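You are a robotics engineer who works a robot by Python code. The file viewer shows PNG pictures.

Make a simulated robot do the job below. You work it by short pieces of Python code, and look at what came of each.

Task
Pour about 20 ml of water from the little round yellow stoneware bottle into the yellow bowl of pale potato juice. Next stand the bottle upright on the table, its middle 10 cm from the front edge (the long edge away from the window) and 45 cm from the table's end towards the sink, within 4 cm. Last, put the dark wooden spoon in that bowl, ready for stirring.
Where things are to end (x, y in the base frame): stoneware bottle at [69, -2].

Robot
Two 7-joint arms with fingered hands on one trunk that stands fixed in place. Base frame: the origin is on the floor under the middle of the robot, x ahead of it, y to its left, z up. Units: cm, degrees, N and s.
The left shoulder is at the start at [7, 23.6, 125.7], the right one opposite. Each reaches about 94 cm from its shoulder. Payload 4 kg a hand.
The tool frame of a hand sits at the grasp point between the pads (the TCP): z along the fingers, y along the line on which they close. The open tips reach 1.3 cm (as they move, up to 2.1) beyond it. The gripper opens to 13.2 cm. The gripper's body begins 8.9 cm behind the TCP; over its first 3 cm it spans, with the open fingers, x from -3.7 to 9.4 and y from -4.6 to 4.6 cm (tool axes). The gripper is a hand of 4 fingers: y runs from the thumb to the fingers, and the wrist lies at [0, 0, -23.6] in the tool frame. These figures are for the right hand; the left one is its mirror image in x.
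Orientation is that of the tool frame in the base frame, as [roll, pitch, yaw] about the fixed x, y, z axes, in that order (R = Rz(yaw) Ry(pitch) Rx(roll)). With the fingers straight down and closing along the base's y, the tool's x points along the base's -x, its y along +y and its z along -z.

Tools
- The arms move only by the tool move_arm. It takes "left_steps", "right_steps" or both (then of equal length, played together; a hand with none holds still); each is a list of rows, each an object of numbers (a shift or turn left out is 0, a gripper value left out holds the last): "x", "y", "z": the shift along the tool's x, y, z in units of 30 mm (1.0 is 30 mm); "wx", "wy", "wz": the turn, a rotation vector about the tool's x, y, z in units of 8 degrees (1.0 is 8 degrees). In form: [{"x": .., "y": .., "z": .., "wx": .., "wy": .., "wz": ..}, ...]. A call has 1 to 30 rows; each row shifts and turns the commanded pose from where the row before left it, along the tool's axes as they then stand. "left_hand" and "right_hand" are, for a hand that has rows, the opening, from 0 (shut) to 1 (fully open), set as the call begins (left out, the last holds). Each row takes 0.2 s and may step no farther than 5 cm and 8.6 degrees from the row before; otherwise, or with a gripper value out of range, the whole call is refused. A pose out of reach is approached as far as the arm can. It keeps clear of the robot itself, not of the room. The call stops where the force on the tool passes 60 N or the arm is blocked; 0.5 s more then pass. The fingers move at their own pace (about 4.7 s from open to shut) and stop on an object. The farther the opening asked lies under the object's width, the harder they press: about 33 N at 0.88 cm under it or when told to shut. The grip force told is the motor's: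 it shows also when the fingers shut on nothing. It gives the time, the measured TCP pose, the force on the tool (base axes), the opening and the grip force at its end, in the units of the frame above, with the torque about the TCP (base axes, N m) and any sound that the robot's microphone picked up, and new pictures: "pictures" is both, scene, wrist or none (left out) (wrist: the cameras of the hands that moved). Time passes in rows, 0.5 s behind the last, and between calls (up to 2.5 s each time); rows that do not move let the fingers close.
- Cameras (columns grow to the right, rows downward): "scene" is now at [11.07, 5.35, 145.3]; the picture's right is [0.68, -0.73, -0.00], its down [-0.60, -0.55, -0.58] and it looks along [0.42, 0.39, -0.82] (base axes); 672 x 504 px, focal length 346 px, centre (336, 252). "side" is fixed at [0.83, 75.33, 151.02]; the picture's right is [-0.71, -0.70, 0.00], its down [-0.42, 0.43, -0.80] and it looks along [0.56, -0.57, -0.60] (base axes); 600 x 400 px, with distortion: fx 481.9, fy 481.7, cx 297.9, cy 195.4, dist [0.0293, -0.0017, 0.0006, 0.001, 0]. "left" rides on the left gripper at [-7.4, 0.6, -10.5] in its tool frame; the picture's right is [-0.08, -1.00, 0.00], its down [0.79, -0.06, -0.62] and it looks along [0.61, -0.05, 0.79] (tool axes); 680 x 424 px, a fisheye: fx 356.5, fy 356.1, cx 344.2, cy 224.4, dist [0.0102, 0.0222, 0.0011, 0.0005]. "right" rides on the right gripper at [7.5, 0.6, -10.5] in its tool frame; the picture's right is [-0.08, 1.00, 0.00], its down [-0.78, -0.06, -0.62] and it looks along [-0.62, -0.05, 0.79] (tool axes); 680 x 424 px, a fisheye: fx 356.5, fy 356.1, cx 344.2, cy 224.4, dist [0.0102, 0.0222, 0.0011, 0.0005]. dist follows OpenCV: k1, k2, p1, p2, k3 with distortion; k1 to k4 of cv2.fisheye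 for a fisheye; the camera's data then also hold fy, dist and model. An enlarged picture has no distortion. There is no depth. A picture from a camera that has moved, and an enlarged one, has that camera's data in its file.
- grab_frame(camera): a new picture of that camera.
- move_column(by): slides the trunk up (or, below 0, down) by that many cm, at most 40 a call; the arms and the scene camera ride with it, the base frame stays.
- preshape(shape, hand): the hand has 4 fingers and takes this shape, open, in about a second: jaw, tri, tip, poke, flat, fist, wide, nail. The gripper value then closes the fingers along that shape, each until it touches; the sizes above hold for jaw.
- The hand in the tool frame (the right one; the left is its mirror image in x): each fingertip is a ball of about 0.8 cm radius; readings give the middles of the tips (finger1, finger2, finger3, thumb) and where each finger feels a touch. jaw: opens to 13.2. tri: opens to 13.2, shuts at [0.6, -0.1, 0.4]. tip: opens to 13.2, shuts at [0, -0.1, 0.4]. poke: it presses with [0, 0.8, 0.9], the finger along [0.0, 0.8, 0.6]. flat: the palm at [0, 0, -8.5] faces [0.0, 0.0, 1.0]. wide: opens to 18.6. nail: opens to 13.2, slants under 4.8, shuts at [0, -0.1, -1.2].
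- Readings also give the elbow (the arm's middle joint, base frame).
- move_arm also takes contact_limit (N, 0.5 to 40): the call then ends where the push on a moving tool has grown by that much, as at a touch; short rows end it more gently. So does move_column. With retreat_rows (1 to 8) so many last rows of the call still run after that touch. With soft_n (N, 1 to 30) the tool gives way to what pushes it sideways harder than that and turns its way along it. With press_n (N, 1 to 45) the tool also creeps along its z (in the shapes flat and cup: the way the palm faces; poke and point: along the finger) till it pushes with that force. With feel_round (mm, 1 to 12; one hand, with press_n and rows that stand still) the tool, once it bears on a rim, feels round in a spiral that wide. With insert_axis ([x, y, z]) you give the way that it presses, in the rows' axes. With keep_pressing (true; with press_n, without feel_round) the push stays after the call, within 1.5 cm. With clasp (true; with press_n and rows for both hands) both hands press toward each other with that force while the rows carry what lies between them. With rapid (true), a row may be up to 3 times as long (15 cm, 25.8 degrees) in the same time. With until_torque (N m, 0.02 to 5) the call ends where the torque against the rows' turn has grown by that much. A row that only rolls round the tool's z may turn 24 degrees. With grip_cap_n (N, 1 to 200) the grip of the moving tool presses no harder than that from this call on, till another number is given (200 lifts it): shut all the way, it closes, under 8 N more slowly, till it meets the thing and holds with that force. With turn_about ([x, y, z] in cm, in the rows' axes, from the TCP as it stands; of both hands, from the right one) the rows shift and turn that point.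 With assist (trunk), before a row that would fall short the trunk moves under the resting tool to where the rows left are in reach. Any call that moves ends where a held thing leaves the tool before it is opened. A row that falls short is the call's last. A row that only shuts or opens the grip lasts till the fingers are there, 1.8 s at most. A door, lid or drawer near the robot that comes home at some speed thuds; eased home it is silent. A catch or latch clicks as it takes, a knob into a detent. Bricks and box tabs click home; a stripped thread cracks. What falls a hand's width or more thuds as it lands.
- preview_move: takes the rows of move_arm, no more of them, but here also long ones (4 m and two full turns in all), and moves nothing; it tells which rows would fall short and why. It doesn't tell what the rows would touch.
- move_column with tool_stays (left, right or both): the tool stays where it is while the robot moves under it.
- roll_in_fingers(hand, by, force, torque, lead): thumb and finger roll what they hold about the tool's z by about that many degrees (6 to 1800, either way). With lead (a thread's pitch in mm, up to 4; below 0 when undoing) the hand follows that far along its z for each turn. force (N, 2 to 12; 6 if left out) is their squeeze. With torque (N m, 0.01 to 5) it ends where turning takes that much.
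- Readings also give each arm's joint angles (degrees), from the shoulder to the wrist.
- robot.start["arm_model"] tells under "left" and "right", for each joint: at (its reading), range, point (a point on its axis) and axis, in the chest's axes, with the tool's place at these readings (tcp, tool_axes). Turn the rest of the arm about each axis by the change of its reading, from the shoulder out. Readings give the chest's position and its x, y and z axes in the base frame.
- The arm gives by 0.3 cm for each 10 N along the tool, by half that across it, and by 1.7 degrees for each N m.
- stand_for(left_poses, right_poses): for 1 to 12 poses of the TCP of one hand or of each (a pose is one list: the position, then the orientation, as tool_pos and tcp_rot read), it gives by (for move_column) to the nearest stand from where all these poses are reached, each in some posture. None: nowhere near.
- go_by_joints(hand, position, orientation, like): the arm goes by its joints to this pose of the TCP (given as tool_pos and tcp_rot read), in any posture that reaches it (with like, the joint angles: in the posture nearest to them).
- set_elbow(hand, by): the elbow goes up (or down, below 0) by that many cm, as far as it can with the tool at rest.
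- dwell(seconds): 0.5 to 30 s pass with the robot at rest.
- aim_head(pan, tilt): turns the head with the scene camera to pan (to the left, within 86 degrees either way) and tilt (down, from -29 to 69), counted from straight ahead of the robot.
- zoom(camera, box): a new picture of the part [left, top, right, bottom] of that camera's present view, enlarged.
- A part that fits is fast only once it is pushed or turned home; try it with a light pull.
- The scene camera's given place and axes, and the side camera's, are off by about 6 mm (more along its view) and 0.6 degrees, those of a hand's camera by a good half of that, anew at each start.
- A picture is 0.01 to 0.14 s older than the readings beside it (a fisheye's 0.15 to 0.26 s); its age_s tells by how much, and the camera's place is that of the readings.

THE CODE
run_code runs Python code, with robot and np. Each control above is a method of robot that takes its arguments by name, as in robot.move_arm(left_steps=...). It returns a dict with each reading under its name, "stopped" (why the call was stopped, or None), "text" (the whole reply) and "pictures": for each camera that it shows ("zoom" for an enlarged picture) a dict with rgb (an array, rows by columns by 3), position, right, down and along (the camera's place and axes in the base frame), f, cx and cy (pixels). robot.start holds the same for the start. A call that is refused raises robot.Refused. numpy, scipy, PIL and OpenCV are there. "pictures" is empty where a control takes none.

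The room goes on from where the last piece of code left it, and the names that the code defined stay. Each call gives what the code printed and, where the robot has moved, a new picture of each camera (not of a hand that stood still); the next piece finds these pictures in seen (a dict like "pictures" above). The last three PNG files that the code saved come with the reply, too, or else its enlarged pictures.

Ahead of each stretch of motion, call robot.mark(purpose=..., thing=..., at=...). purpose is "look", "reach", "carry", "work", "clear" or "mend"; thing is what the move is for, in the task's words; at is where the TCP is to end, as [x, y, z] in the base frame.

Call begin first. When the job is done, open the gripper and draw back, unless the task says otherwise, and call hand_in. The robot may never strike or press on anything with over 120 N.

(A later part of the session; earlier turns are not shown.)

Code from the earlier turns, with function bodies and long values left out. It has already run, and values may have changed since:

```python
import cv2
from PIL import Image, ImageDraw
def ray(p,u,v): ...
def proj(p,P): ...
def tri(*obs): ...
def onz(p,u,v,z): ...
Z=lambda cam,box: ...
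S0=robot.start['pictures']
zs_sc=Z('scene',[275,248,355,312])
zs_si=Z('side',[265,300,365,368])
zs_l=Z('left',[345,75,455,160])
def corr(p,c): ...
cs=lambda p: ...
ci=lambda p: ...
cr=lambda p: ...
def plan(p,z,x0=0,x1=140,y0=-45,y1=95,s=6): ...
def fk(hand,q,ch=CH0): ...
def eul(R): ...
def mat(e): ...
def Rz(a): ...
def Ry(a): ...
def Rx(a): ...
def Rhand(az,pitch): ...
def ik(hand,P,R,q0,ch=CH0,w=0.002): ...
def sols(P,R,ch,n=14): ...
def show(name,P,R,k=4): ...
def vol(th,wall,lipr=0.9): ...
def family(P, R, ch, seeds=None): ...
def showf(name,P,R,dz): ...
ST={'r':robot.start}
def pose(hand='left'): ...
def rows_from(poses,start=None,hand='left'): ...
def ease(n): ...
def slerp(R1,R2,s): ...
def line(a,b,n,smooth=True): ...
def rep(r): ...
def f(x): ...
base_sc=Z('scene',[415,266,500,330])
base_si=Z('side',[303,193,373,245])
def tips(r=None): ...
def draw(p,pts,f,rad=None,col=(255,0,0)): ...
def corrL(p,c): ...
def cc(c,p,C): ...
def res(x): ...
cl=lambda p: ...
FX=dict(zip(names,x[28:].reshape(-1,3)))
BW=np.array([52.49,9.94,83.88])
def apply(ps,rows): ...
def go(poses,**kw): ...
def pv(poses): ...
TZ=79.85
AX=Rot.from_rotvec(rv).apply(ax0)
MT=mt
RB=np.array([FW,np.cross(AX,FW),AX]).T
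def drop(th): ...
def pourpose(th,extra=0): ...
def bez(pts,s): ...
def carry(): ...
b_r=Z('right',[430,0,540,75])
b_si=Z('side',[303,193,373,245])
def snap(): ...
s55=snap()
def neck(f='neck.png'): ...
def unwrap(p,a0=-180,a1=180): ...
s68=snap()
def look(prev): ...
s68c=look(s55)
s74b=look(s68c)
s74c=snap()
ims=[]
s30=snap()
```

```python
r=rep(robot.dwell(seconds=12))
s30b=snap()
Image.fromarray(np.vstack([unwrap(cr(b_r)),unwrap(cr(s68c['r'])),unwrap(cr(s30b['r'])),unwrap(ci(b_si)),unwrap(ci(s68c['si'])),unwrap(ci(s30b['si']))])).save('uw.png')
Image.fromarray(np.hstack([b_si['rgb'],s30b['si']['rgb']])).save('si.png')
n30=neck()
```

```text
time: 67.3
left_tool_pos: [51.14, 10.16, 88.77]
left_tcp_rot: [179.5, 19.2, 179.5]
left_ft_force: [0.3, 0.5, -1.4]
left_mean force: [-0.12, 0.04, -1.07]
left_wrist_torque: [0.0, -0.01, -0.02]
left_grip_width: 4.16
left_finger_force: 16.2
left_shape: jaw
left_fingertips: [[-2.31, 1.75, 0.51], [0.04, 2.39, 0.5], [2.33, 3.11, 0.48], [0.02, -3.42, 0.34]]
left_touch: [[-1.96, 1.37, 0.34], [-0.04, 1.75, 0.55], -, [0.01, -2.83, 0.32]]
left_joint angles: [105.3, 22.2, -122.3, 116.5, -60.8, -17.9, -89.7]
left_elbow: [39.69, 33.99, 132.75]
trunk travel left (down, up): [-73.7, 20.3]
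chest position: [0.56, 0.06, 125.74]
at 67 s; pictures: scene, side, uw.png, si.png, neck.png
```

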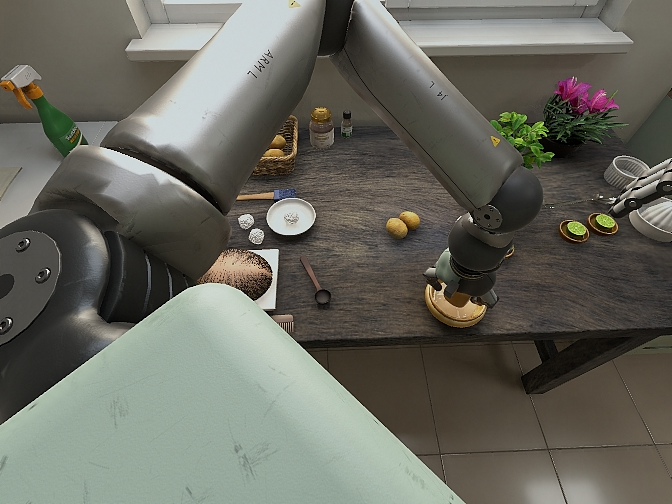

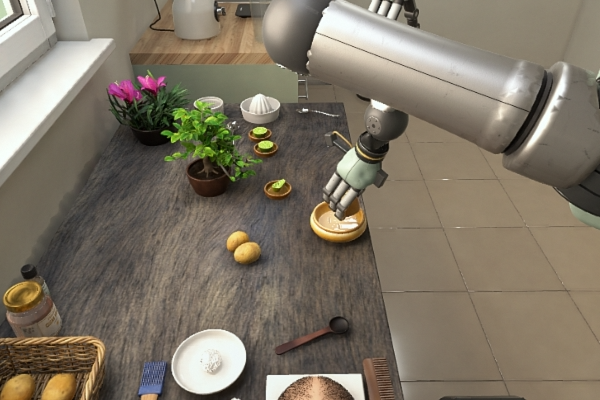

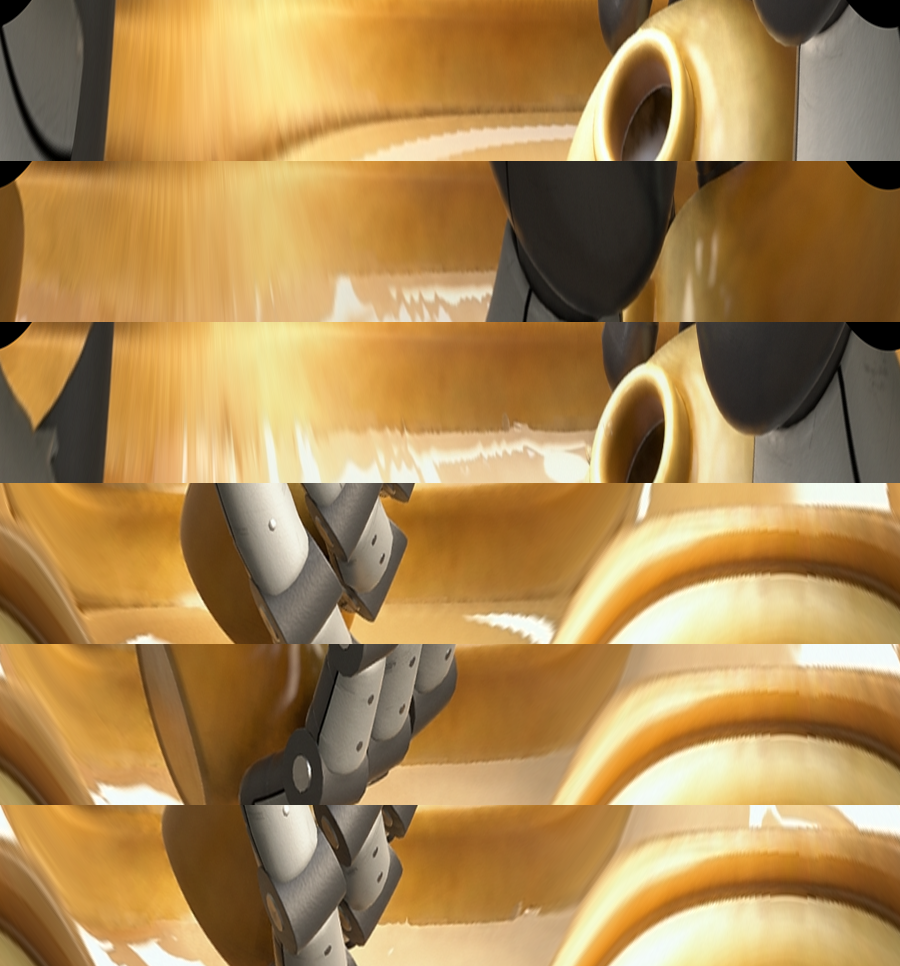

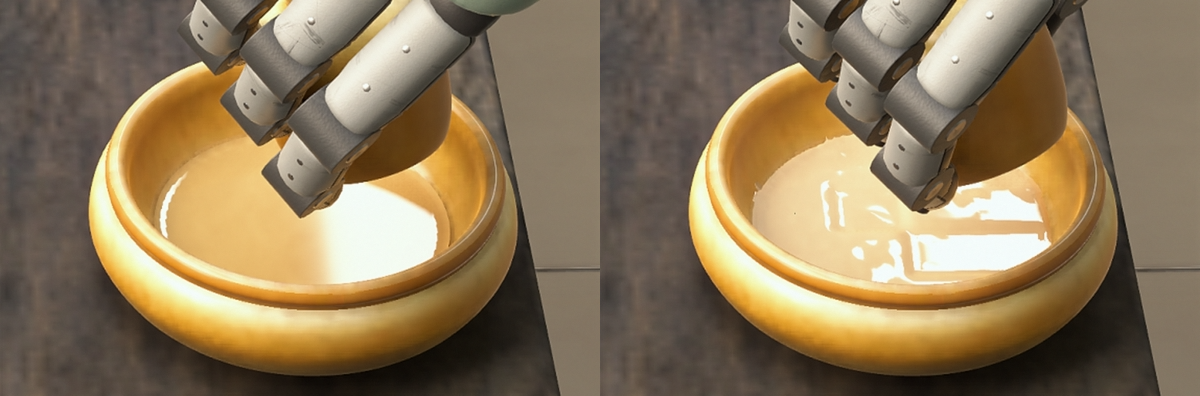

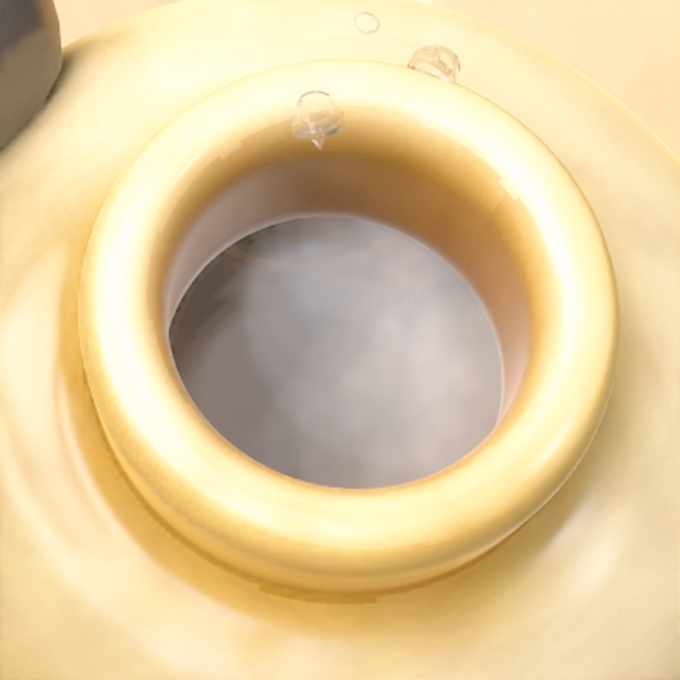

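```python
H=5.75
zo=np.array([0,.1,.4,.8,1.4,2.2,3.2,3.8,4.2,4.5,4.75,4.95,5.75]);ro=np.array([1.9,2.1,2.35,2.48,2.6,2.7,2.74,2.68,2.5,2.2,1.75,1.2,1.2])
g=np.arange(-2.8,2.8,.05)+.025;zz=np.arange(-.275,H,.05);X,Y,ZZ=np.meshgrid(g,g,zz,indexing='ij')
from scipy import ndimage
outer=(np.hypot(X,Y)<np.interp(ZZ,zo,ro))&(abs(Y)<2.38)&(ZZ>0)
D=ndimage.distance_transform_edt(outer)*.05-.025
def V(th,s,wall,lathe=False):
    ins=((D>wall)&(ZZ<4.7))|((np.hypot(X,Y)<.83)&(ZZ>3))
    if lathe: ins&=np.hypot(X,Y)<2.38-wall
    t=np.radians(th);return (ins&((ZZ-4.7)*np.cos(t)-(X-(.83-s))*np.sin(t)<0)).sum()*.05**3
for w,l in((.2,False),(.3,False),(.4,False),(.3,True)):
    v0=V(55,.15,w,l);print(w,l,'full',round(V(0,0,w,l),1),'v0',round(v0,1),np.array([v0-V(t,s,w,l) for t,s in((68,.41),(74,.47),(80,.45),(85,.45),(85,.35),(88,.45),(88,.35),(92,.4))]))
def edge(p,cols,lo=90,hi=150):
    u=unwrap(p).astype(float);f=u[...,2]/(u[...,0]+1)
    out=[]
    for c0 in cols:
        pr=ndimage.gaussian_filter1d(f[:,c0:c0+20].mean(1),1.5);base=np.median(pr[lo-15:lo])
        k=lo+np.argmax(pr[lo:hi]>base+.13);out.append(84.2-.02*(k-(pr[k]-base-.13)/(pr[k]-pr[k-1])))
    return np.array(out)
for n,s in(('s55',s55),('s68',s68),('s68c',s68c),('s74b',s74b),('s30b',s30b)):
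    print(n,edge(ci(s['si']),[100,120,420,440,460,480,500]),edge(cr(s['r']),[360,380,400,420,440]))
for AZ in(0,8,-6):
    print(AZ);pv([pourpose(60),pourpose(80),pourpose(85),pourpose(88),pourpose(92)])
AZ=0
```

```text
0.2 False full 74.6 v0 53.0 [ 6.08  9.75 14.91 18.73 20.8  21.01 23.08 25.04]
0.3 False full 66.2 v0 47.3 [ 5.49  8.82 13.55 17.03 18.96 19.12 21.04 22.81]
0.4 False full 58.6 v0 42.1 [ 4.97  7.98 12.3  15.46 17.25 17.35 19.14 20.73]
0.3 True full 56.7 v0 41.8 [ 4.97  8.17 12.82 16.28 18.18 18.33 20.22 21.95]
s55 [70.29 81.66 81.95 81.94 81.87 81.9  81.86] [81.64 81.76 81.82 81.85 81.87]
s68 [82.03 82.05 81.79 82.03 82.07 82.07 82.02] [81.96 82.1  82.18 82.22 82.16]
s68c [81.69 81.73 81.82 81.97 81.91 81.92 81.96] [81.97 82.01 82.04 82.06 82.02]
s74b [82.11 81.94 82.63 81.63 82.04 81.96 82.13] [82.16 82.14 82.15 82.18 82.26]
s30b [81.54 81.51 81.96 81.93 81.9  81.92 82.04] [82.1  82.1  82.06 82.04 82.04]
0
left hand would fall short: row 4, 5 (row 4: joint 3, 5 at its end (1 is at the shoulder); short by 0.2 cm and 3.0 degrees; the last pose is in reach with the trunk moved by -15.0 cm; with assist the robot looks for a place from which the rows are in reach)
left fingertips at the last pose, as now bent (base frame): [[52.3, 11.9, 85.7], [50.6, 12.5, 87.3], [49.0, 13.2, 88.9], [50.7, 6.7, 87.4]]
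8
left hand would fall short: row 5 (row 5: joint 3 at its end (1 is at the shoulder); short by 0.2 cm and 5.0 degrees; another posture of the arm reaches the last pose; with assist the robot looks for a place from which the rows are in reach)
left fingertips at the last pose, as now bent (base frame): [[52.0, 11.8, 85.7], [50.3, 12.2, 87.2], [48.6, 12.7, 88.9], [51.2, 6.5, 87.4]]
-6
left hand would fall short: row 4, 5 (row 4: joint 3, 5 at its end (1 is at the shoulder); short by 0.3 cm and 4.0 degrees; the last pose is in reach with the trunk moved by 10.0 cm; with assist the robot looks for a place from which the rows are in reach)
left fingertips at the last pose, as now bent (base frame): [[52.5, 11.9, 85.7], [50.9, 12.7, 87.3], [49.4, 13.5, 88.9], [50.4, 6.9, 87.4]]
at 67 s; pictures: scene, side
```

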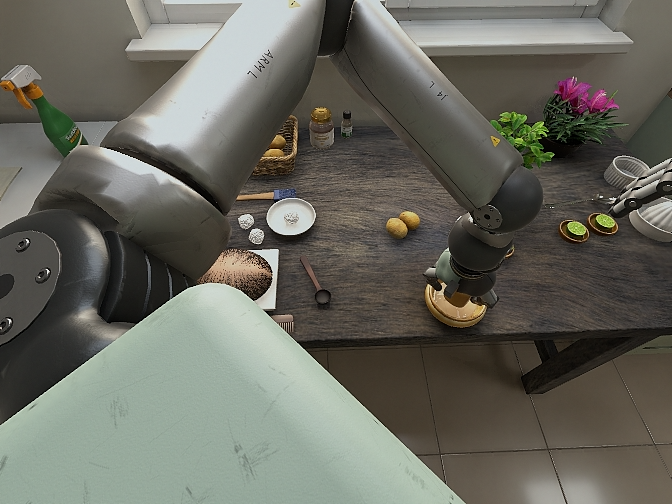

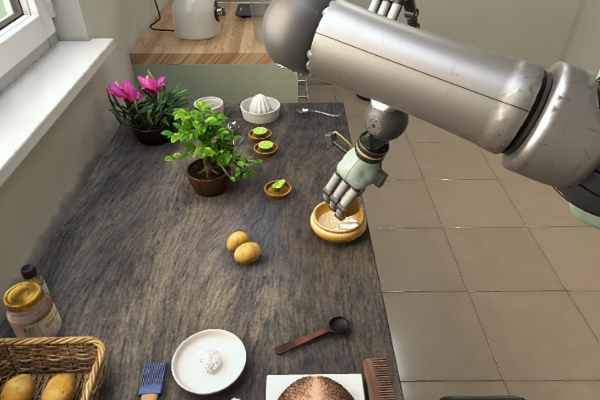

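```python
def pp(th,az=0,psi=0,fwd=0.8,floor=84.7):
    Rb=Rz(az)@Ry(th);R=Rb@Rz(psi)@RB.T
    lip=np.r_[BW[:2]+Rz(az)[:2,0]*fwd,floor+drop(th)]
    return lip-Rb[:,0]-R@MT,R
for az,psi in((0,-12),(0,-20),(8,-12),(15,0),(15,-10),(-10,-15)):
    print(az,psi,pp(88,az,psi)[0]);t=robot.preview_move(left_steps=rows_from([pp(60,az*.6,psi*.6)]+[pp(t,az,psi) for t in(78,85,88,91,94,97)],start=ST['c']))['text'];print(t.split('\n')[0][:150])
```

```text
0 -12 [50.8  10.11 87.57]
left hand would fall short: row 5, 6, 7 (row 5: joint 3 at its end (1 is at the shoulder); short by 0.0 cm and 3.0 degrees; another posture of the arm
0 -20 [50.8  10.12 87.55]
left hand would fall short: row 6, 7 (row 6: joint 3 at its end (1 is at the shoulder); short by 0.2 cm and 4.0 degrees; another posture of the arm re
8 -12 [50.79  9.88 87.57]
left hand would fall short: row 7 (row 7: joint 3 at its end (1 is at the shoulder); short by 0.4 cm and 5.0 degrees; another posture of the arm reach
15 0 [50.82  9.65 87.61]
left hand would fall short: row 6, 7 (row 6: joint 3 at its end (1 is at the shoulder); short by 0.2 cm and 4.0 degrees; another posture of the arm re
15 -10 [50.82  9.67 87.58]
every row is in reach
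-10 -15 [50.86 10.41 87.56]
left hand would fall short: row 4, 5, 6, 7 (row 4: joint 3 at its end (1 is at the shoulder); short by 0.1 cm and 3.0 degrees; the last pose is in rea
at 67 s; pictures: scene, side
```

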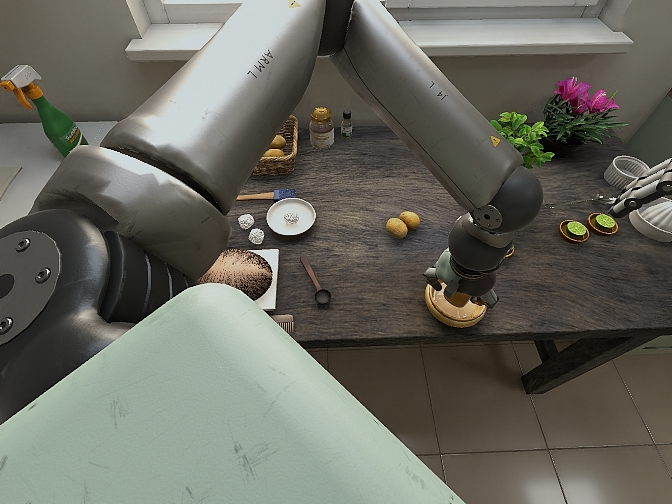

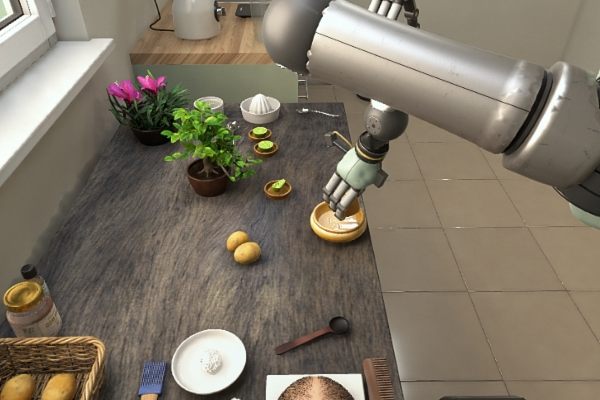

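```python
Pn,Rn=pose();L=cl(robot.grab_frame(camera='left')['pictures']['left'])
def on_toolx(u,v,xx):
    o,d=ray(L,u,v);o=Rn.T@(o-Pn);d=Rn.T@d;return o+d*(xx-o[0])/d[0]
J=np.array([on_toolx(235,127,-3.3),on_toolx(153,180,-3.3),on_toolx(468,213,-1),on_toolx(543,280,-1),[-2.3,1.75,.5]]);print(J)
def pq(th):
    u=np.clip((th-30)/45,0,1);u=u*u*(3-2*u)
    return pp(th,12*u,-11*u,0.8,84.7+1.1*np.clip((th-50)/36,0,1.3))
for th in(74,86,92):
    P,R=pq(th);print(th,P,(P+J@R.T)[:,2]-1.0-BW[2])
P,R=pq(86)
if ((P+J@R.T)[:,2]-1.0-BW[2]).min()>0.4:
    ths=[31,34,38.5,44,49.5,55,60,64.5,68.5,72,75,77.5,80,82,83.7,85,85.7,86]
    path=[pq(t) for t in ths]
    if pv(path+[pq(92)]):
        robot.mark(purpose='work',thing='pour water from the stoneware bottle into the yellow bowl',at=pq(86)[0].tolist())
        r=go(path);sflow=snap()
        r=rep(robot.dwell(seconds=5))
        s86=snap();s86['l']=Z('left',[215,0,495,230]);s86['n']=neck()
        Image.fromarray(np.vstack([unwrap(cr(s30b['r'])),unwrap(cr(s86['r'])),unwrap(ci(b_si)),unwrap(ci(s30b['si'])),unwrap(ci(s86['si'])),unwrap(cl(s86['l']))])).save('uw.png')
        Image.fromarray(np.hstack([sflow['si']['rgb'],s86['si']['rgb']])).save('si.png')
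```

```text
[[-3.3   3.38 -1.39]
 [-3.3   4.53 -4.31]
 [-1.   -3.87 -1.56]
 [-1.   -5.4  -4.49]
 [-2.3   1.75  0.5 ]]
74 [50.64  9.72 88.63] [3.05 5.47 5.44 8.35 2.06]
86 [50.77  9.75 88.7 ] [2.35 4.44 5.2  7.81 1.75]
92 [50.88  9.77 88.8 ] [2.1  3.99 5.13 7.54 1.7 ]
every row is in reach
left fingertips at the last pose, as now bent (base frame): [[52.0, 11.4, 86.6], [50.1, 11.9, 88.1], [48.3, 12.6, 89.5], [51.4, 6.4, 89.3]]
time: 71.5
left_tool_pos: [50.92, 9.79, 88.84]
left_tcp_rot: [-166.5, -35.8, -177.2]
left_ft_force: [0.5, -0.8, -0.5]
left_wrist_torque: [0.01, 0.02, 0.0]
left_grip_width: 4.16
left_finger_force: 16.3
left_shape: jaw
left_fingertips: [[-2.31, 1.75, 0.51], [0.04, 2.39, 0.5], [2.33, 3.11, 0.48], [0.02, -3.42, 0.34]]
left_touch: [[-1.8, 1.39, 0.27], [-0.03, 1.79, 0.5], -, [0.0, -2.86, 0.43]]
left_joint angles: [96.2, 11.0, -129.1, 62.2, -69.1, 59.1, -125.0]
left_elbow: [41.67, 27.81, 127.63]
left joints allow a turn about the tool's z of: [70.0, -300.0]
trunk travel left (down, up): [-73.7, 20.3]
chest position: [0.57, 0.06, 125.78]
cmd [50.77  9.75 88.7 ] [-166.5   -35.63 -177.27] stopped None
time: 76.6
left_tool_pos: [50.93, 9.78, 88.84]
left_tcp_rot: [-166.5, -35.8, -177.3]
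left_ft_force: [0.2, 0.0, -1.3]
left_mean force: [-0.06, 0.03, -0.91]
left_wrist_torque: [0.03, -0.03, 0.03]
left_grip_width: 4.14
left_finger_force: 16.1
left_shape: jaw
left_fingertips: [[-2.31, 1.75, 0.51], [0.04, 2.39, 0.5], [2.33, 3.11, 0.48], [0.02, -3.42, 0.34]]
left_touch: [[-1.88, 1.43, 0.32], [0.13, 1.77, 0.47], -, [-0.05, -2.91, 0.4]]
left_joint angles: [96.2, 11.0, -129.1, 62.2, -69.1, 59.1, -125.0]
left_elbow: [41.67, 27.81, 127.63]
trunk travel left (down, up): [-73.7, 20.3]
chest position: [0.56, 0.06, 125.78]
at 77 s; pictures: scene, left, side, neck.png, uw.png, si.png
```

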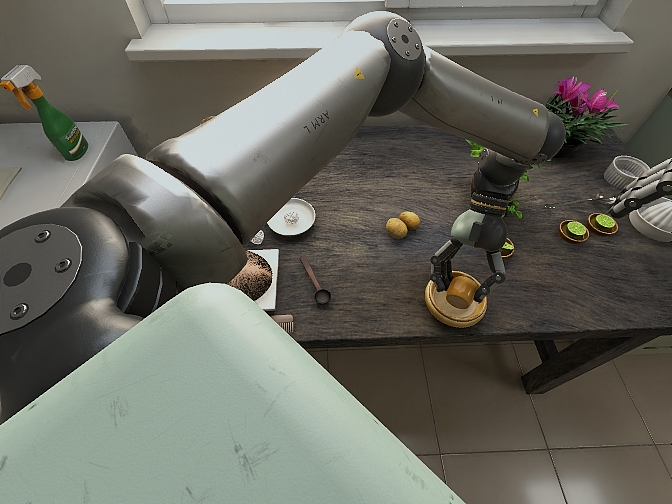

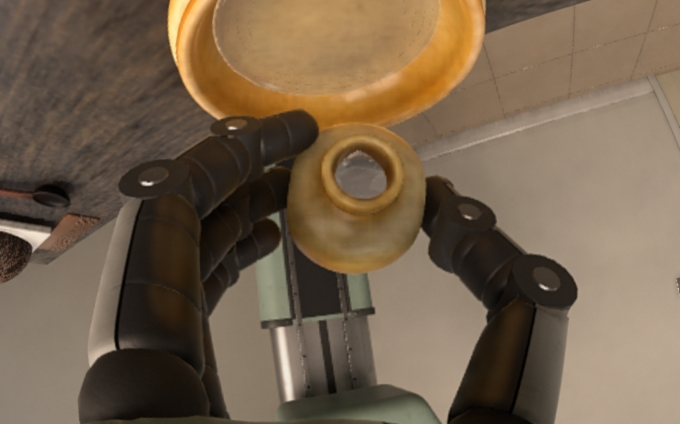

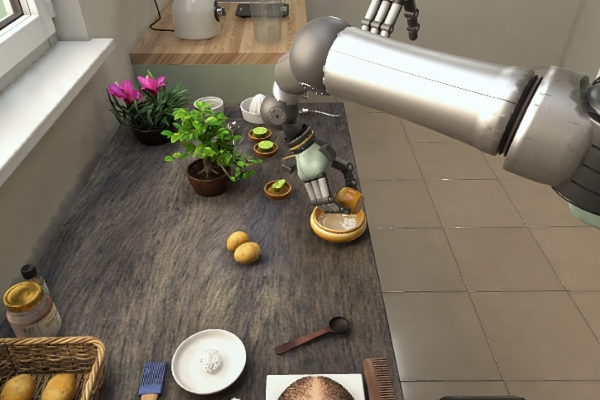

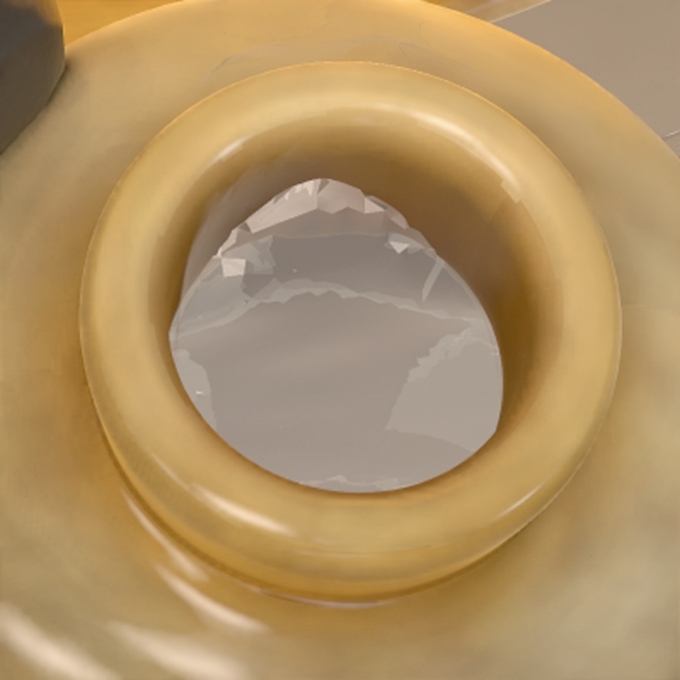

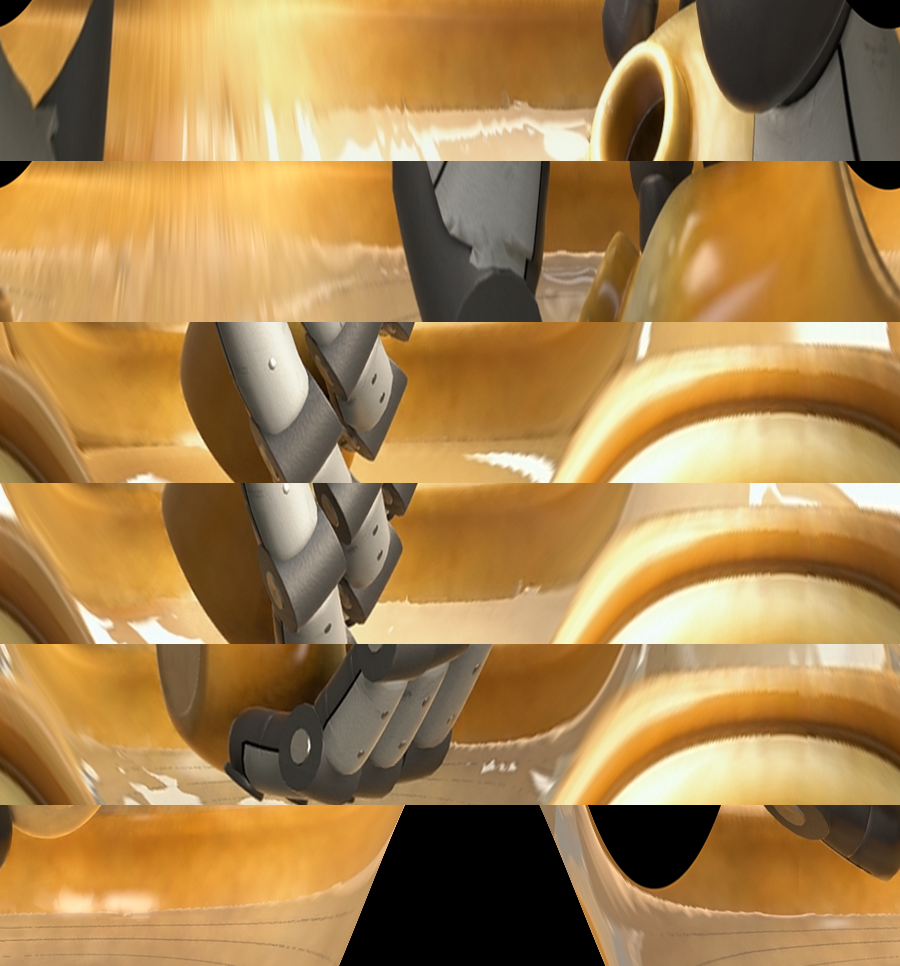

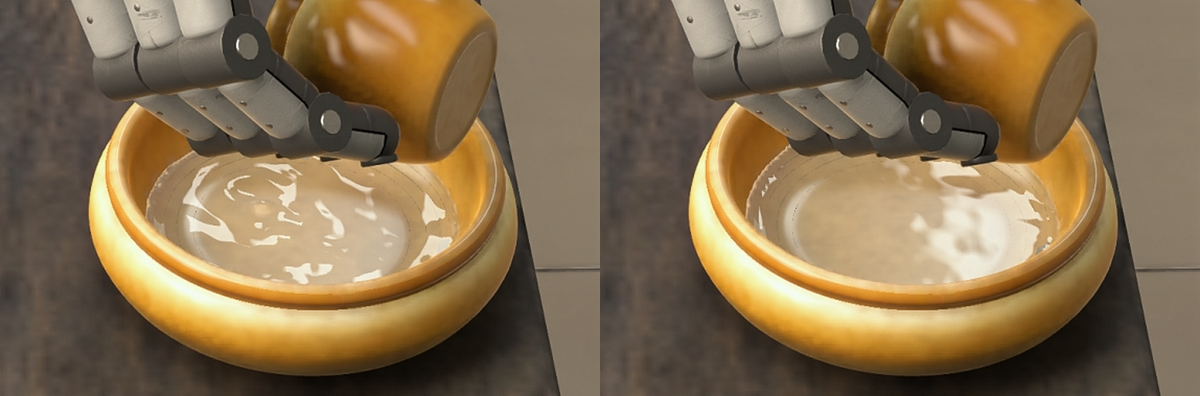

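```python
BOT=MT-AX*5.75
RP=Rz(-12)@RB.T;TG=np.array([68.8,-1.8,TZ]);PP=TG-RP@BOT;print(PP)
back=[pq(86-66*s) for s in (np.arange(1,14)/13)**1.35]
st=back[-1];hov=PP+[0,0,1.2];mv=[]
for i,s in enumerate(ease(17)):
    P=bez([st[0],st[0]+[3,-2,2],hov+[0,0,8],hov],s)
    th=20*max(0,1-(i+1)/6)**2
    mv.append((P,Rz(-12*s)@Ry(th)@RB.T))
for P,R in mv[::2]: b=P+R@BOT;print(b,round(np.linalg.norm(b[:2]-BW[:2]),1))
if pv(back+mv):
    robot.mark(purpose='carry',thing='little round yellow stoneware bottle',at=PP.tolist())
    r=go(back+mv)
    sA=snap()
    Image.fromarray(np.vstack([unwrap(ci(base_si)),unwrap(ci(sA['si'])),unwrap(cs(base_sc)),unwrap(cs(sA['sc']))])).save('uw.png')
    Pn,Rn=pose();ring=lambda c,rr:[c+rr*(np.cos(a)*RB[:,0]+np.sin(a)*RB[:,1]) for a in np.arange(0,6.28,.4)]
    pts=Pn+np.array(ring(BOT,2.0)+ring(MT,1.0))@Rn.T
    u,v=proj(cr(S0['right']),Pn)[0];q=cr(Z('right',[u-40,v-40,u+40,v+40]));draw(q,pts,'h1.png')
    u,v=proj(ci(S0['side']),Pn)[0];q2=ci(Z('side',[u-39,v-26,u+39,v+26]));draw(q2,pts,'h2.png')
```

```text
[68.7  -1.63 83.15]
[50.82  9.88 85.35] 1.7
[52.19  9.3  85.72] 0.7
[54.6   7.83 86.37] 3.0
[58.16  5.44 86.89] 7.2
[62.32  2.62 86.78] 12.3
[65.9   0.18 85.73] 16.6
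[68.03 -1.27 83.86] 19.2
[68.74 -1.76 81.93] 20.0
[68.8  -1.8  81.05] 20.1
every row is in reach
left fingertips at the last pose, as now bent (base frame): [[71.0, -0.2, 85.9], [69.6, 0.7, 84.1], [68.2, 1.7, 82.5], [68.3, -5.0, 84.2]]
time: 82.9
left_tool_pos: [68.95, -1.54, 84.38]
left_tcp_rot: [179.0, 49.3, 167.3]
left_ft_force: [0.4, 0.1, 0.0]
left_wrist_torque: [-0.01, 0.01, 0.04]
left_grip_width: 4.14
left_finger_force: 16.2
left_shape: jaw
left_fingertips: [[-2.31, 1.75, 0.51], [0.04, 2.39, 0.5], [2.33, 3.11, 0.48], [0.02, -3.42, 0.34]]
left_touch: [[-1.81, 1.41, 0.23], [0.0, 1.76, 0.44], -, [0.01, -2.72, 0.48]]
left_joint angles: [90.2, 8.5, -127.0, 86.4, -29.6, -42.4, -122.5]
left_elbow: [41.72, 26.09, 123.97]
left joints allow a turn about the tool's z of: [70.0, -300.0]
trunk travel left (down, up): [-73.7, 20.3]
chest position: [0.54, 0.01, 125.83]
cmd [68.7  -1.63 84.35] [179.2   49.43 167.39] stopped None
at 83 s; pictures: scene, left, side, uw.png, h1.png, h2.png
```

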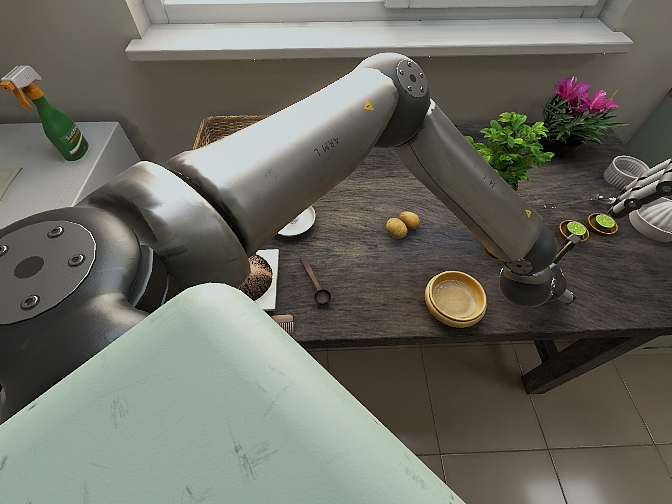

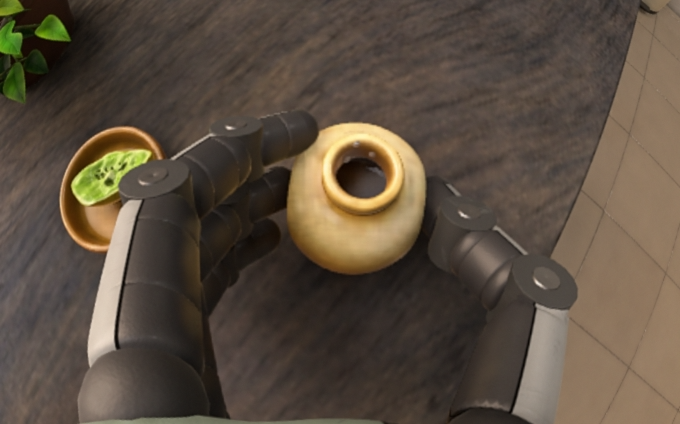

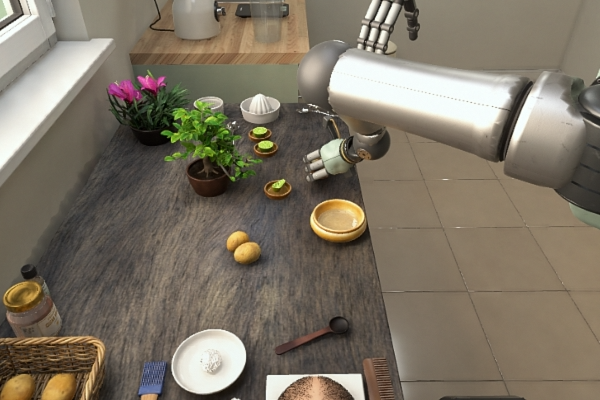

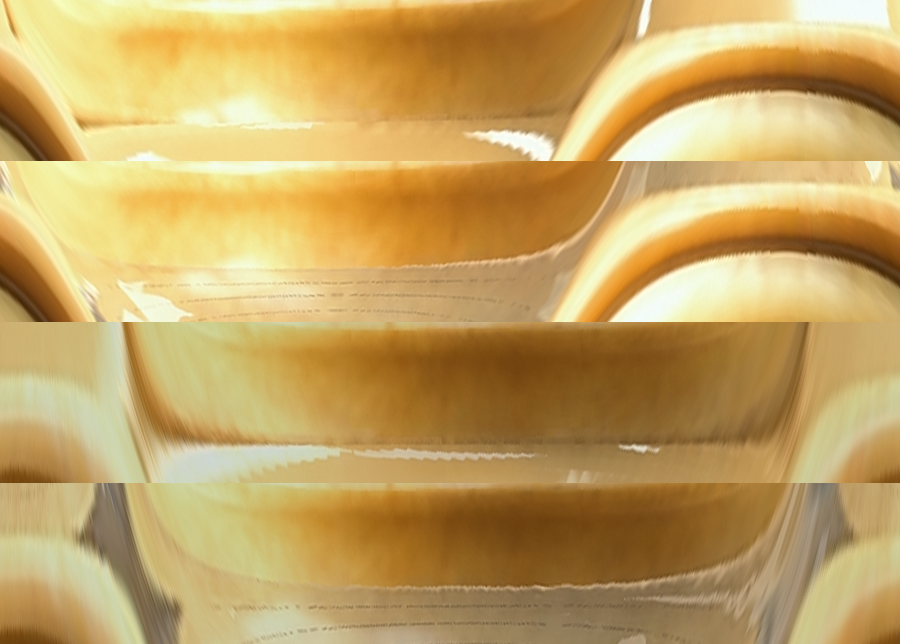

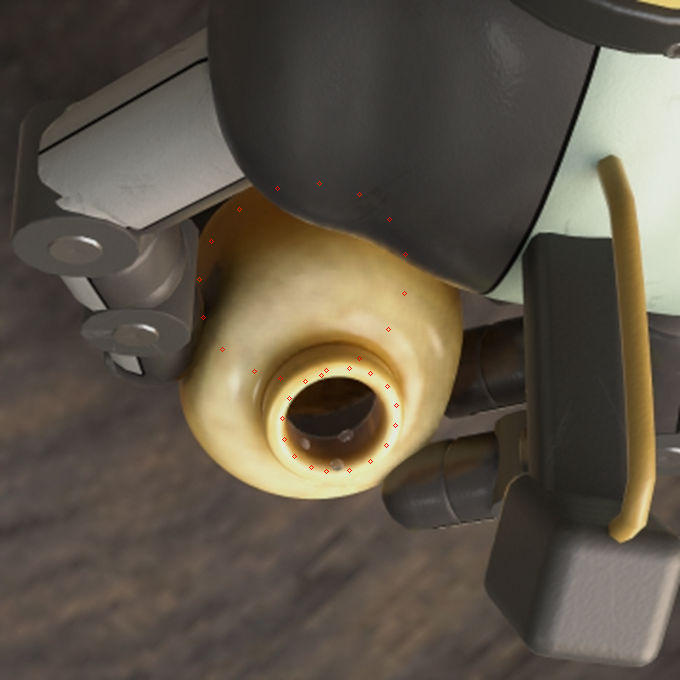

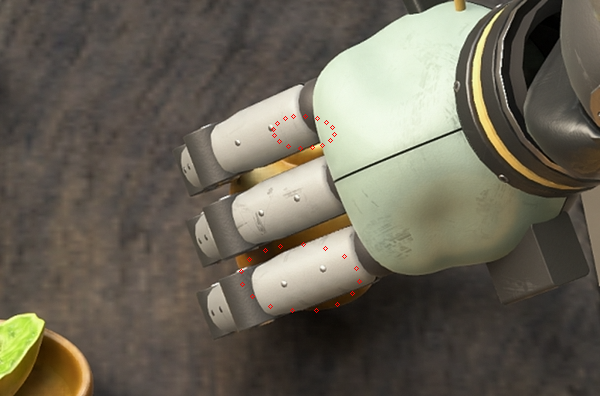

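```python
c=ST['c']
r=go([(c[0]+[0,0,-d],c[1]) for d in(.35,.65,.85,1.0,1.1,1.2,1.3,1.4,1.5,1.6)],contact_limit=2.5)
```

```text
time: 85.9
left_tool_pos: [68.62, -1.7, 82.96]
left_tcp_rot: [179.2, 49.4, 167.5]
left_ft_force: [1.0, -0.1, -0.1]
left_wrist_torque: [-0.03, -0.05, 0.0]
left_grip_width: 4.14
left_finger_force: 15.7
left_shape: jaw
left_fingertips: [[-2.34, 1.71, 0.51], [0.04, 2.39, 0.5], [2.33, 3.11, 0.48], [0.02, -3.42, 0.34]]
left_touch: [[-1.89, 1.39, 0.34], [-0.01, 1.81, 0.46], -, [0.04, -2.82, 0.41]]
left_joint angles: [86.8, 9.6, -124.7, 85.0, -28.0, -43.8, -126.8]
left_elbow: [41.6, 26.82, 122.14]
left joints allow a turn about the tool's z of: [70.0, -280.0]
trunk travel left (down, up): [-73.6, 20.4]
chest position: [0.53, 0.03, 125.73]
stopped in row 10 (left hand): the force on the tool changed by as much as was asked; the commanded pose now lies on the row's line, as far along as the tool got
cmd [68.62 -1.7  82.96] [179.2  49.4 167.5] stopped stopped in row 10 (left hand): the force on the tool changed by as much as was asked; the commanded pose now lies on the row's line, as far along as the tool got
at 86 s; pictures: scene, left, side
```

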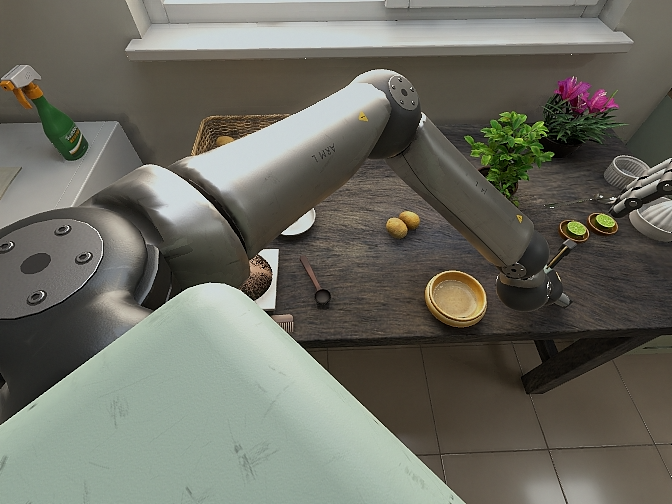

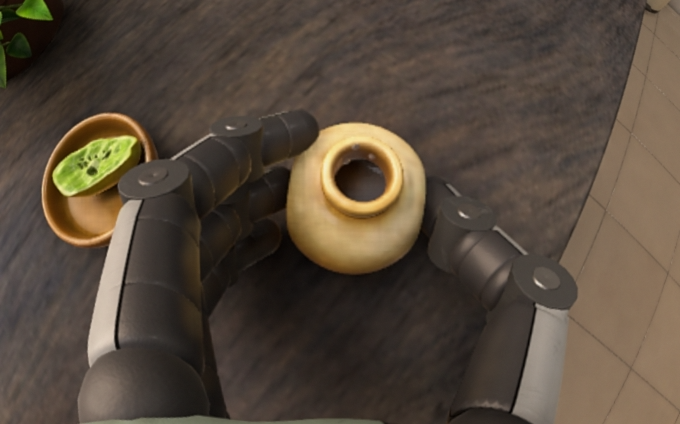

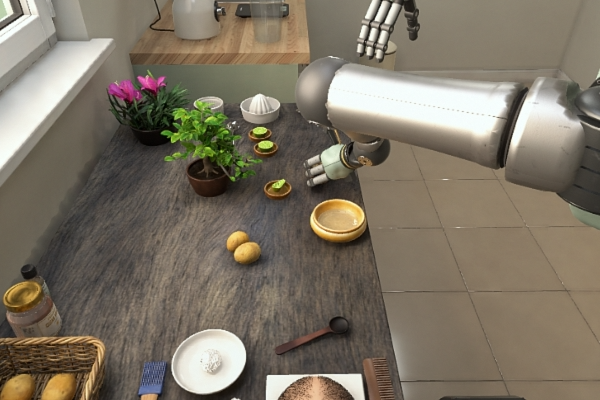

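```python
SB=FX['sp_bowl'];SE=FX['sp_end'];sd_=(SE-SB)[:2];sd_/=np.linalg.norm(sd_);SAZ=np.degrees(np.arctan2(sd_[1],sd_[0]))
RS=Rhand(SAZ,90);PS=np.r_[SB[:2]+sd_*5.2,81.1];print(SAZ,PS)
c=ST['c']=(ST['c'][0],c[1])
out=c[0]-c[1][:,2]*5.5+[0,0,4.5]
ret=[(bez([c[0],c[0]-c[1][:,2]*3+[0,0,1],out],s),c[1]) for s in ease(7)]
pv(ret+[(PS+[0,0,7],RS),(PS,RS),(PS+[0,0,8],RS),(np.array([54.5,12.5,84.5]),Rhand(55,62))])
robot.mark(purpose='clear',thing='little round yellow stoneware bottle',at=out.tolist())
r=go([c]*5+ret,left_hand=0.62)
```

```text
67.71199219058832 [36.5  35.57 81.1 ]
every row is in reach
left fingertips at the last pose, as now bent (base frame): [[54.6, 15.4, 85.3], [52.8, 14.2, 84.2], [51.1, 12.9, 83.2], [57.5, 10.8, 84.4]]
time: 90.0
left_tool_pos: [64.66, -0.63, 91.18]
left_tcp_rot: [179.1, 49.3, 167.4]
left_ft_force: [0.8, 0.0, 0.2]
left_wrist_torque: [-0.01, 0.0, 0.0]
left_grip_width: 8.24
left_finger_force: 0.1
left_shape: jaw
left_fingertips: [[-2.37, 4.91, 0.41], [0.0, 4.77, 0.59], [2.32, 4.81, 0.5], [-0.02, -5.03, 0.37]]
left_joint angles: [93.8, 15.7, -116.6, 101.2, -44.8, -47.8, -116.8]
left_elbow: [41.29, 30.46, 126.17]
left joints allow a turn about the tool's z of: [80.0, -360.0]
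trunk travel left (down, up): [-73.6, 20.4]
chest position: [0.53, 0.04, 125.73]
cmd [64.53 -0.86 91.04] [179.2   49.43 167.39] stopped None
at 90 s; pictures: scene, left, side
```

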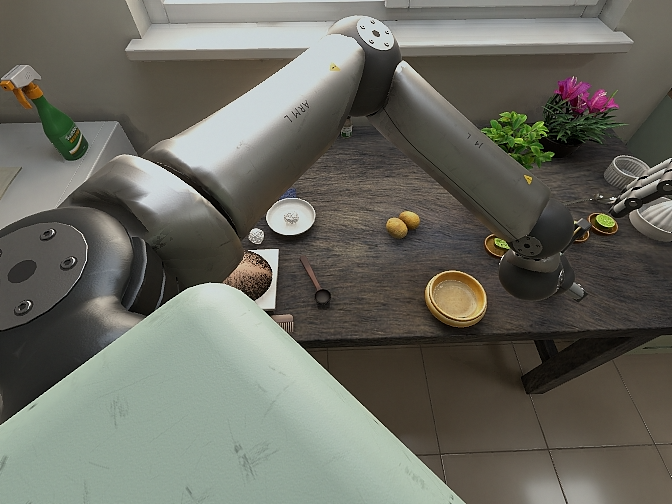

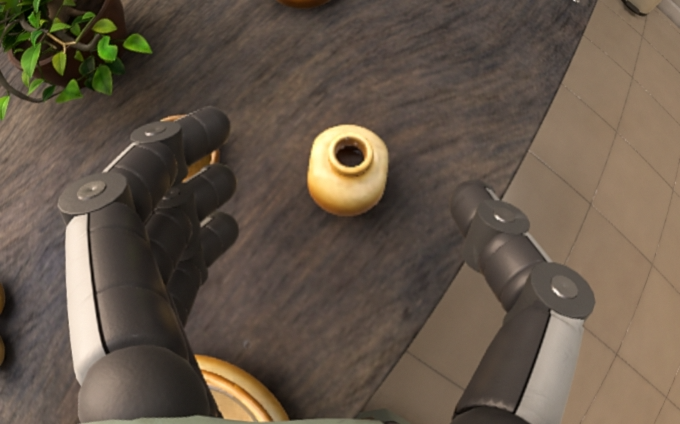

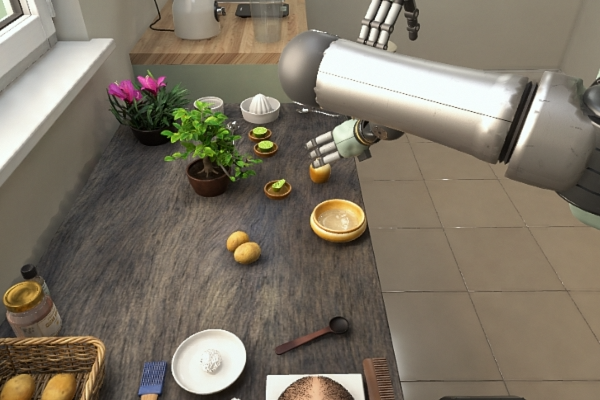

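```python
print('bottle',onz(cl(seen['left']),350,153,85.5))
c=ST['c'];hv=PS+[0,0,4.5]
path=[(bez([c[0],c[0]+[-6,4,4],hv+[2,-3,10],hv],s),slerp(c[1],RS,s)) for s in ease(21)]
if pv(path+[(PS,RS)]):
    robot.mark(purpose='reach',thing='dark wooden spoon',at=PS.tolist())
    r=go(path,left_hand=0.3)
    sp1=Z('left',[230,0,480,300]);sp2=Z('side',[265,300,365,368])
```

```text
bottle [68.86 -1.93 85.5 ]
every row is in reach
left fingertips at the last pose, as now bent (base frame): [[33.0, 39.6, 80.7], [32.2, 37.5, 80.6], [31.3, 35.4, 80.7], [41.4, 33.7, 80.8]]
time: 94.5
left_tool_pos: [36.67, 35.65, 85.77]
left_tcp_rot: [179.9, -0.1, -112.1]
left_ft_force: [-0.5, 0.5, -0.9]
left_wrist_torque: [0.01, -0.03, -0.01]
left_grip_width: 4.0
left_finger_force: 0.0
left_shape: jaw
left_fingertips: [[-2.32, 2.78, 0.5], [0.02, 2.75, 0.48], [2.3, 2.71, 0.5], [-0.03, -2.9, 0.29]]
left_joint angles: [103.8, 73.6, -123.5, 127.7, -71.3, -9.2, -60.7]
left_elbow: [19.52, 56.13, 126.57]
left joints allow a turn about the tool's z of: [110.0, -230.0]
trunk travel left (down, up): [-73.6, 20.4]
chest position: [0.47, 0.2, 125.29]
cmd [36.5  35.57 85.6 ] [ 180.     -0.   -112.29] stopped None
at 95 s; pictures: scene, left, side, 160_zoom.png, 161_zoom.png
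```

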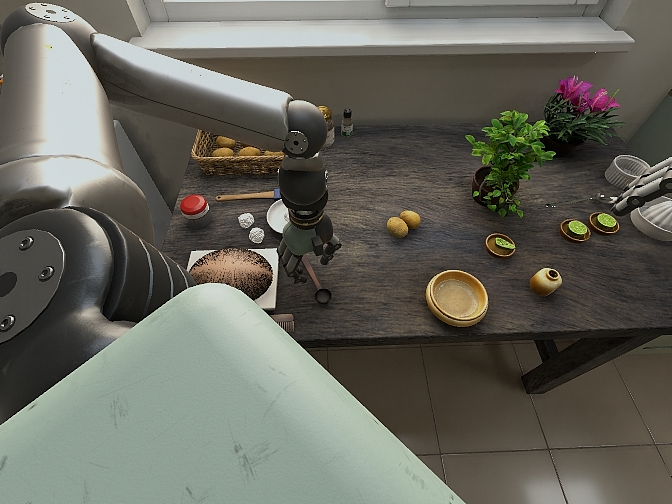

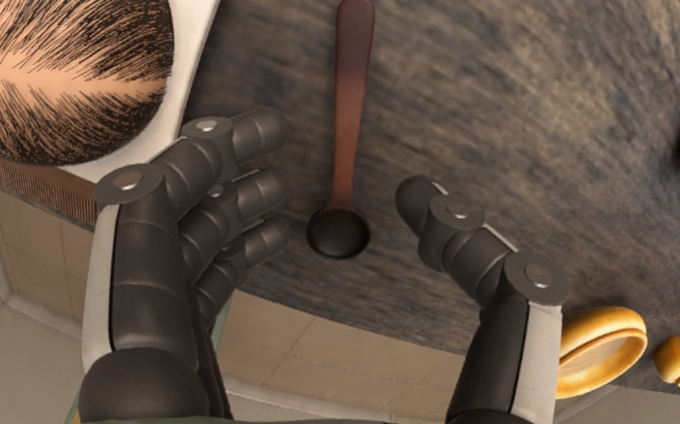

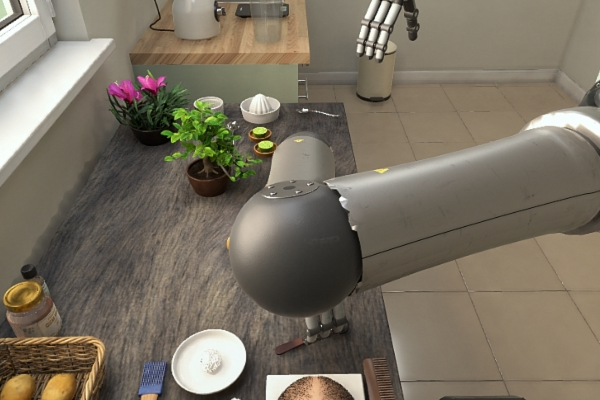

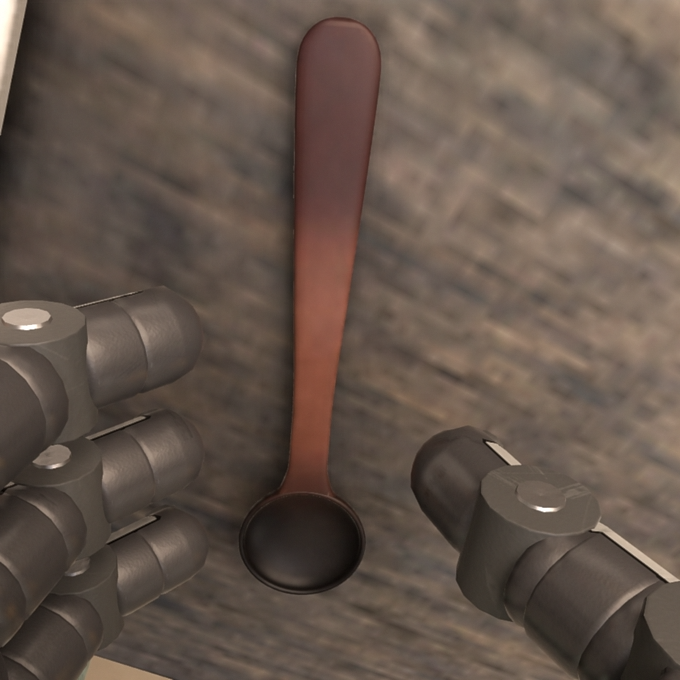

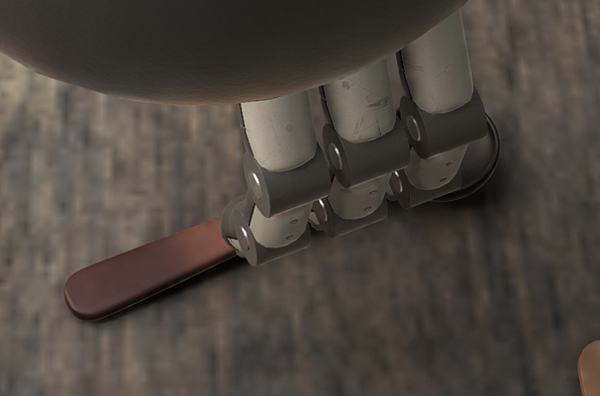

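```python
SB,e1=tri((cs(zs_sc),401,382),(ci(zs_si),441,144),(cl(zs_l),473,452),(cl(sp1),302,543))
SE,e2=tri((cs(zs_sc),241,62),(ci(zs_si),67,299),(cl(zs_l),92,250),(cl(sp1),341,19))
print(SB,e1,SE,e2)
Pn,Rn=pose();print('tool',Rn.T@(SB-Pn),Rn.T@(SE-Pn))
cl_sc=np.array([(245,75),(266,120),(288,170),(313,220),(342,275),(367,320)],float)
cl_l=np.array([(105,256),(150,280),(220,316),(290,354),(350,385),(405,415)],float)
def dist_poly(uv,pl):
    best=1e9
    for a,b in zip(pl[:-1],pl[1:]):
        t=np.clip((uv-a)@(b-a)/((b-a)@(b-a)),0,1);best=min(best,np.linalg.norm(uv-a-t*(b-a)))
    return best
for (ul,ur,v) in[(291,329,460),(293,333,410),(294,341,350),(295,350,290),(296,361,220),(296,376,110)]:
    zc=np.arange(79,82.5,.02)
    z1_=zc[np.argmin([dist_poly(proj(cs(zs_sc),onz(cl(sp1),(ul+ur)/2,v,z))[0],cl_sc) for z in zc])]
    z2_=zc[np.argmin([dist_poly(proj(ci(zs_si),onz(cl(sp1),(ul+ur)/2,v,z))[0],np.array([(80,293),(130,274),(200,247),(270,217),(330,192),(385,170)],float)) for z in zc])]
    a,b=onz(cl(sp1),ul,v,z2_),onz(cl(sp1),ur,v,z2_)
    print(round(z1_,2),round(z2_,2),'tool',Rn.T@((a+b)/2-Pn),'w',round(np.linalg.norm(a-b),2))
print('scoop dia',np.linalg.norm(onz(cl(sp1),239,543,SB[2])-onz(cl(sp1),366,543,SB[2])))
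```

```text
[34.52 30.79 81.05] [0.04, 0.08, 0.06, 0.15] [39.07 42.06 80.29] [0.23, 0.04, 0.05, 0.21]
tool [5.3  0.16 4.73] [-6.85  0.18  5.47]
81.14 80.94 tool [2.4  0.24 4.83] w 0.99
81.12 80.92 tool [0.93 0.28 4.85] w 0.99
81.1 80.84 tool [-0.62  0.29  4.93] w 1.11
81.14 80.72 tool [-2.    0.3   5.05] w 1.23
81.7 80.64 tool [-3.46  0.3   5.12] w 1.38
81.36 80.68 tool [-5.49  0.34  5.08] w 1.55
scoop dia 3.6176712671811466
at 95 s; pictures: none, as the robot has not moved
```

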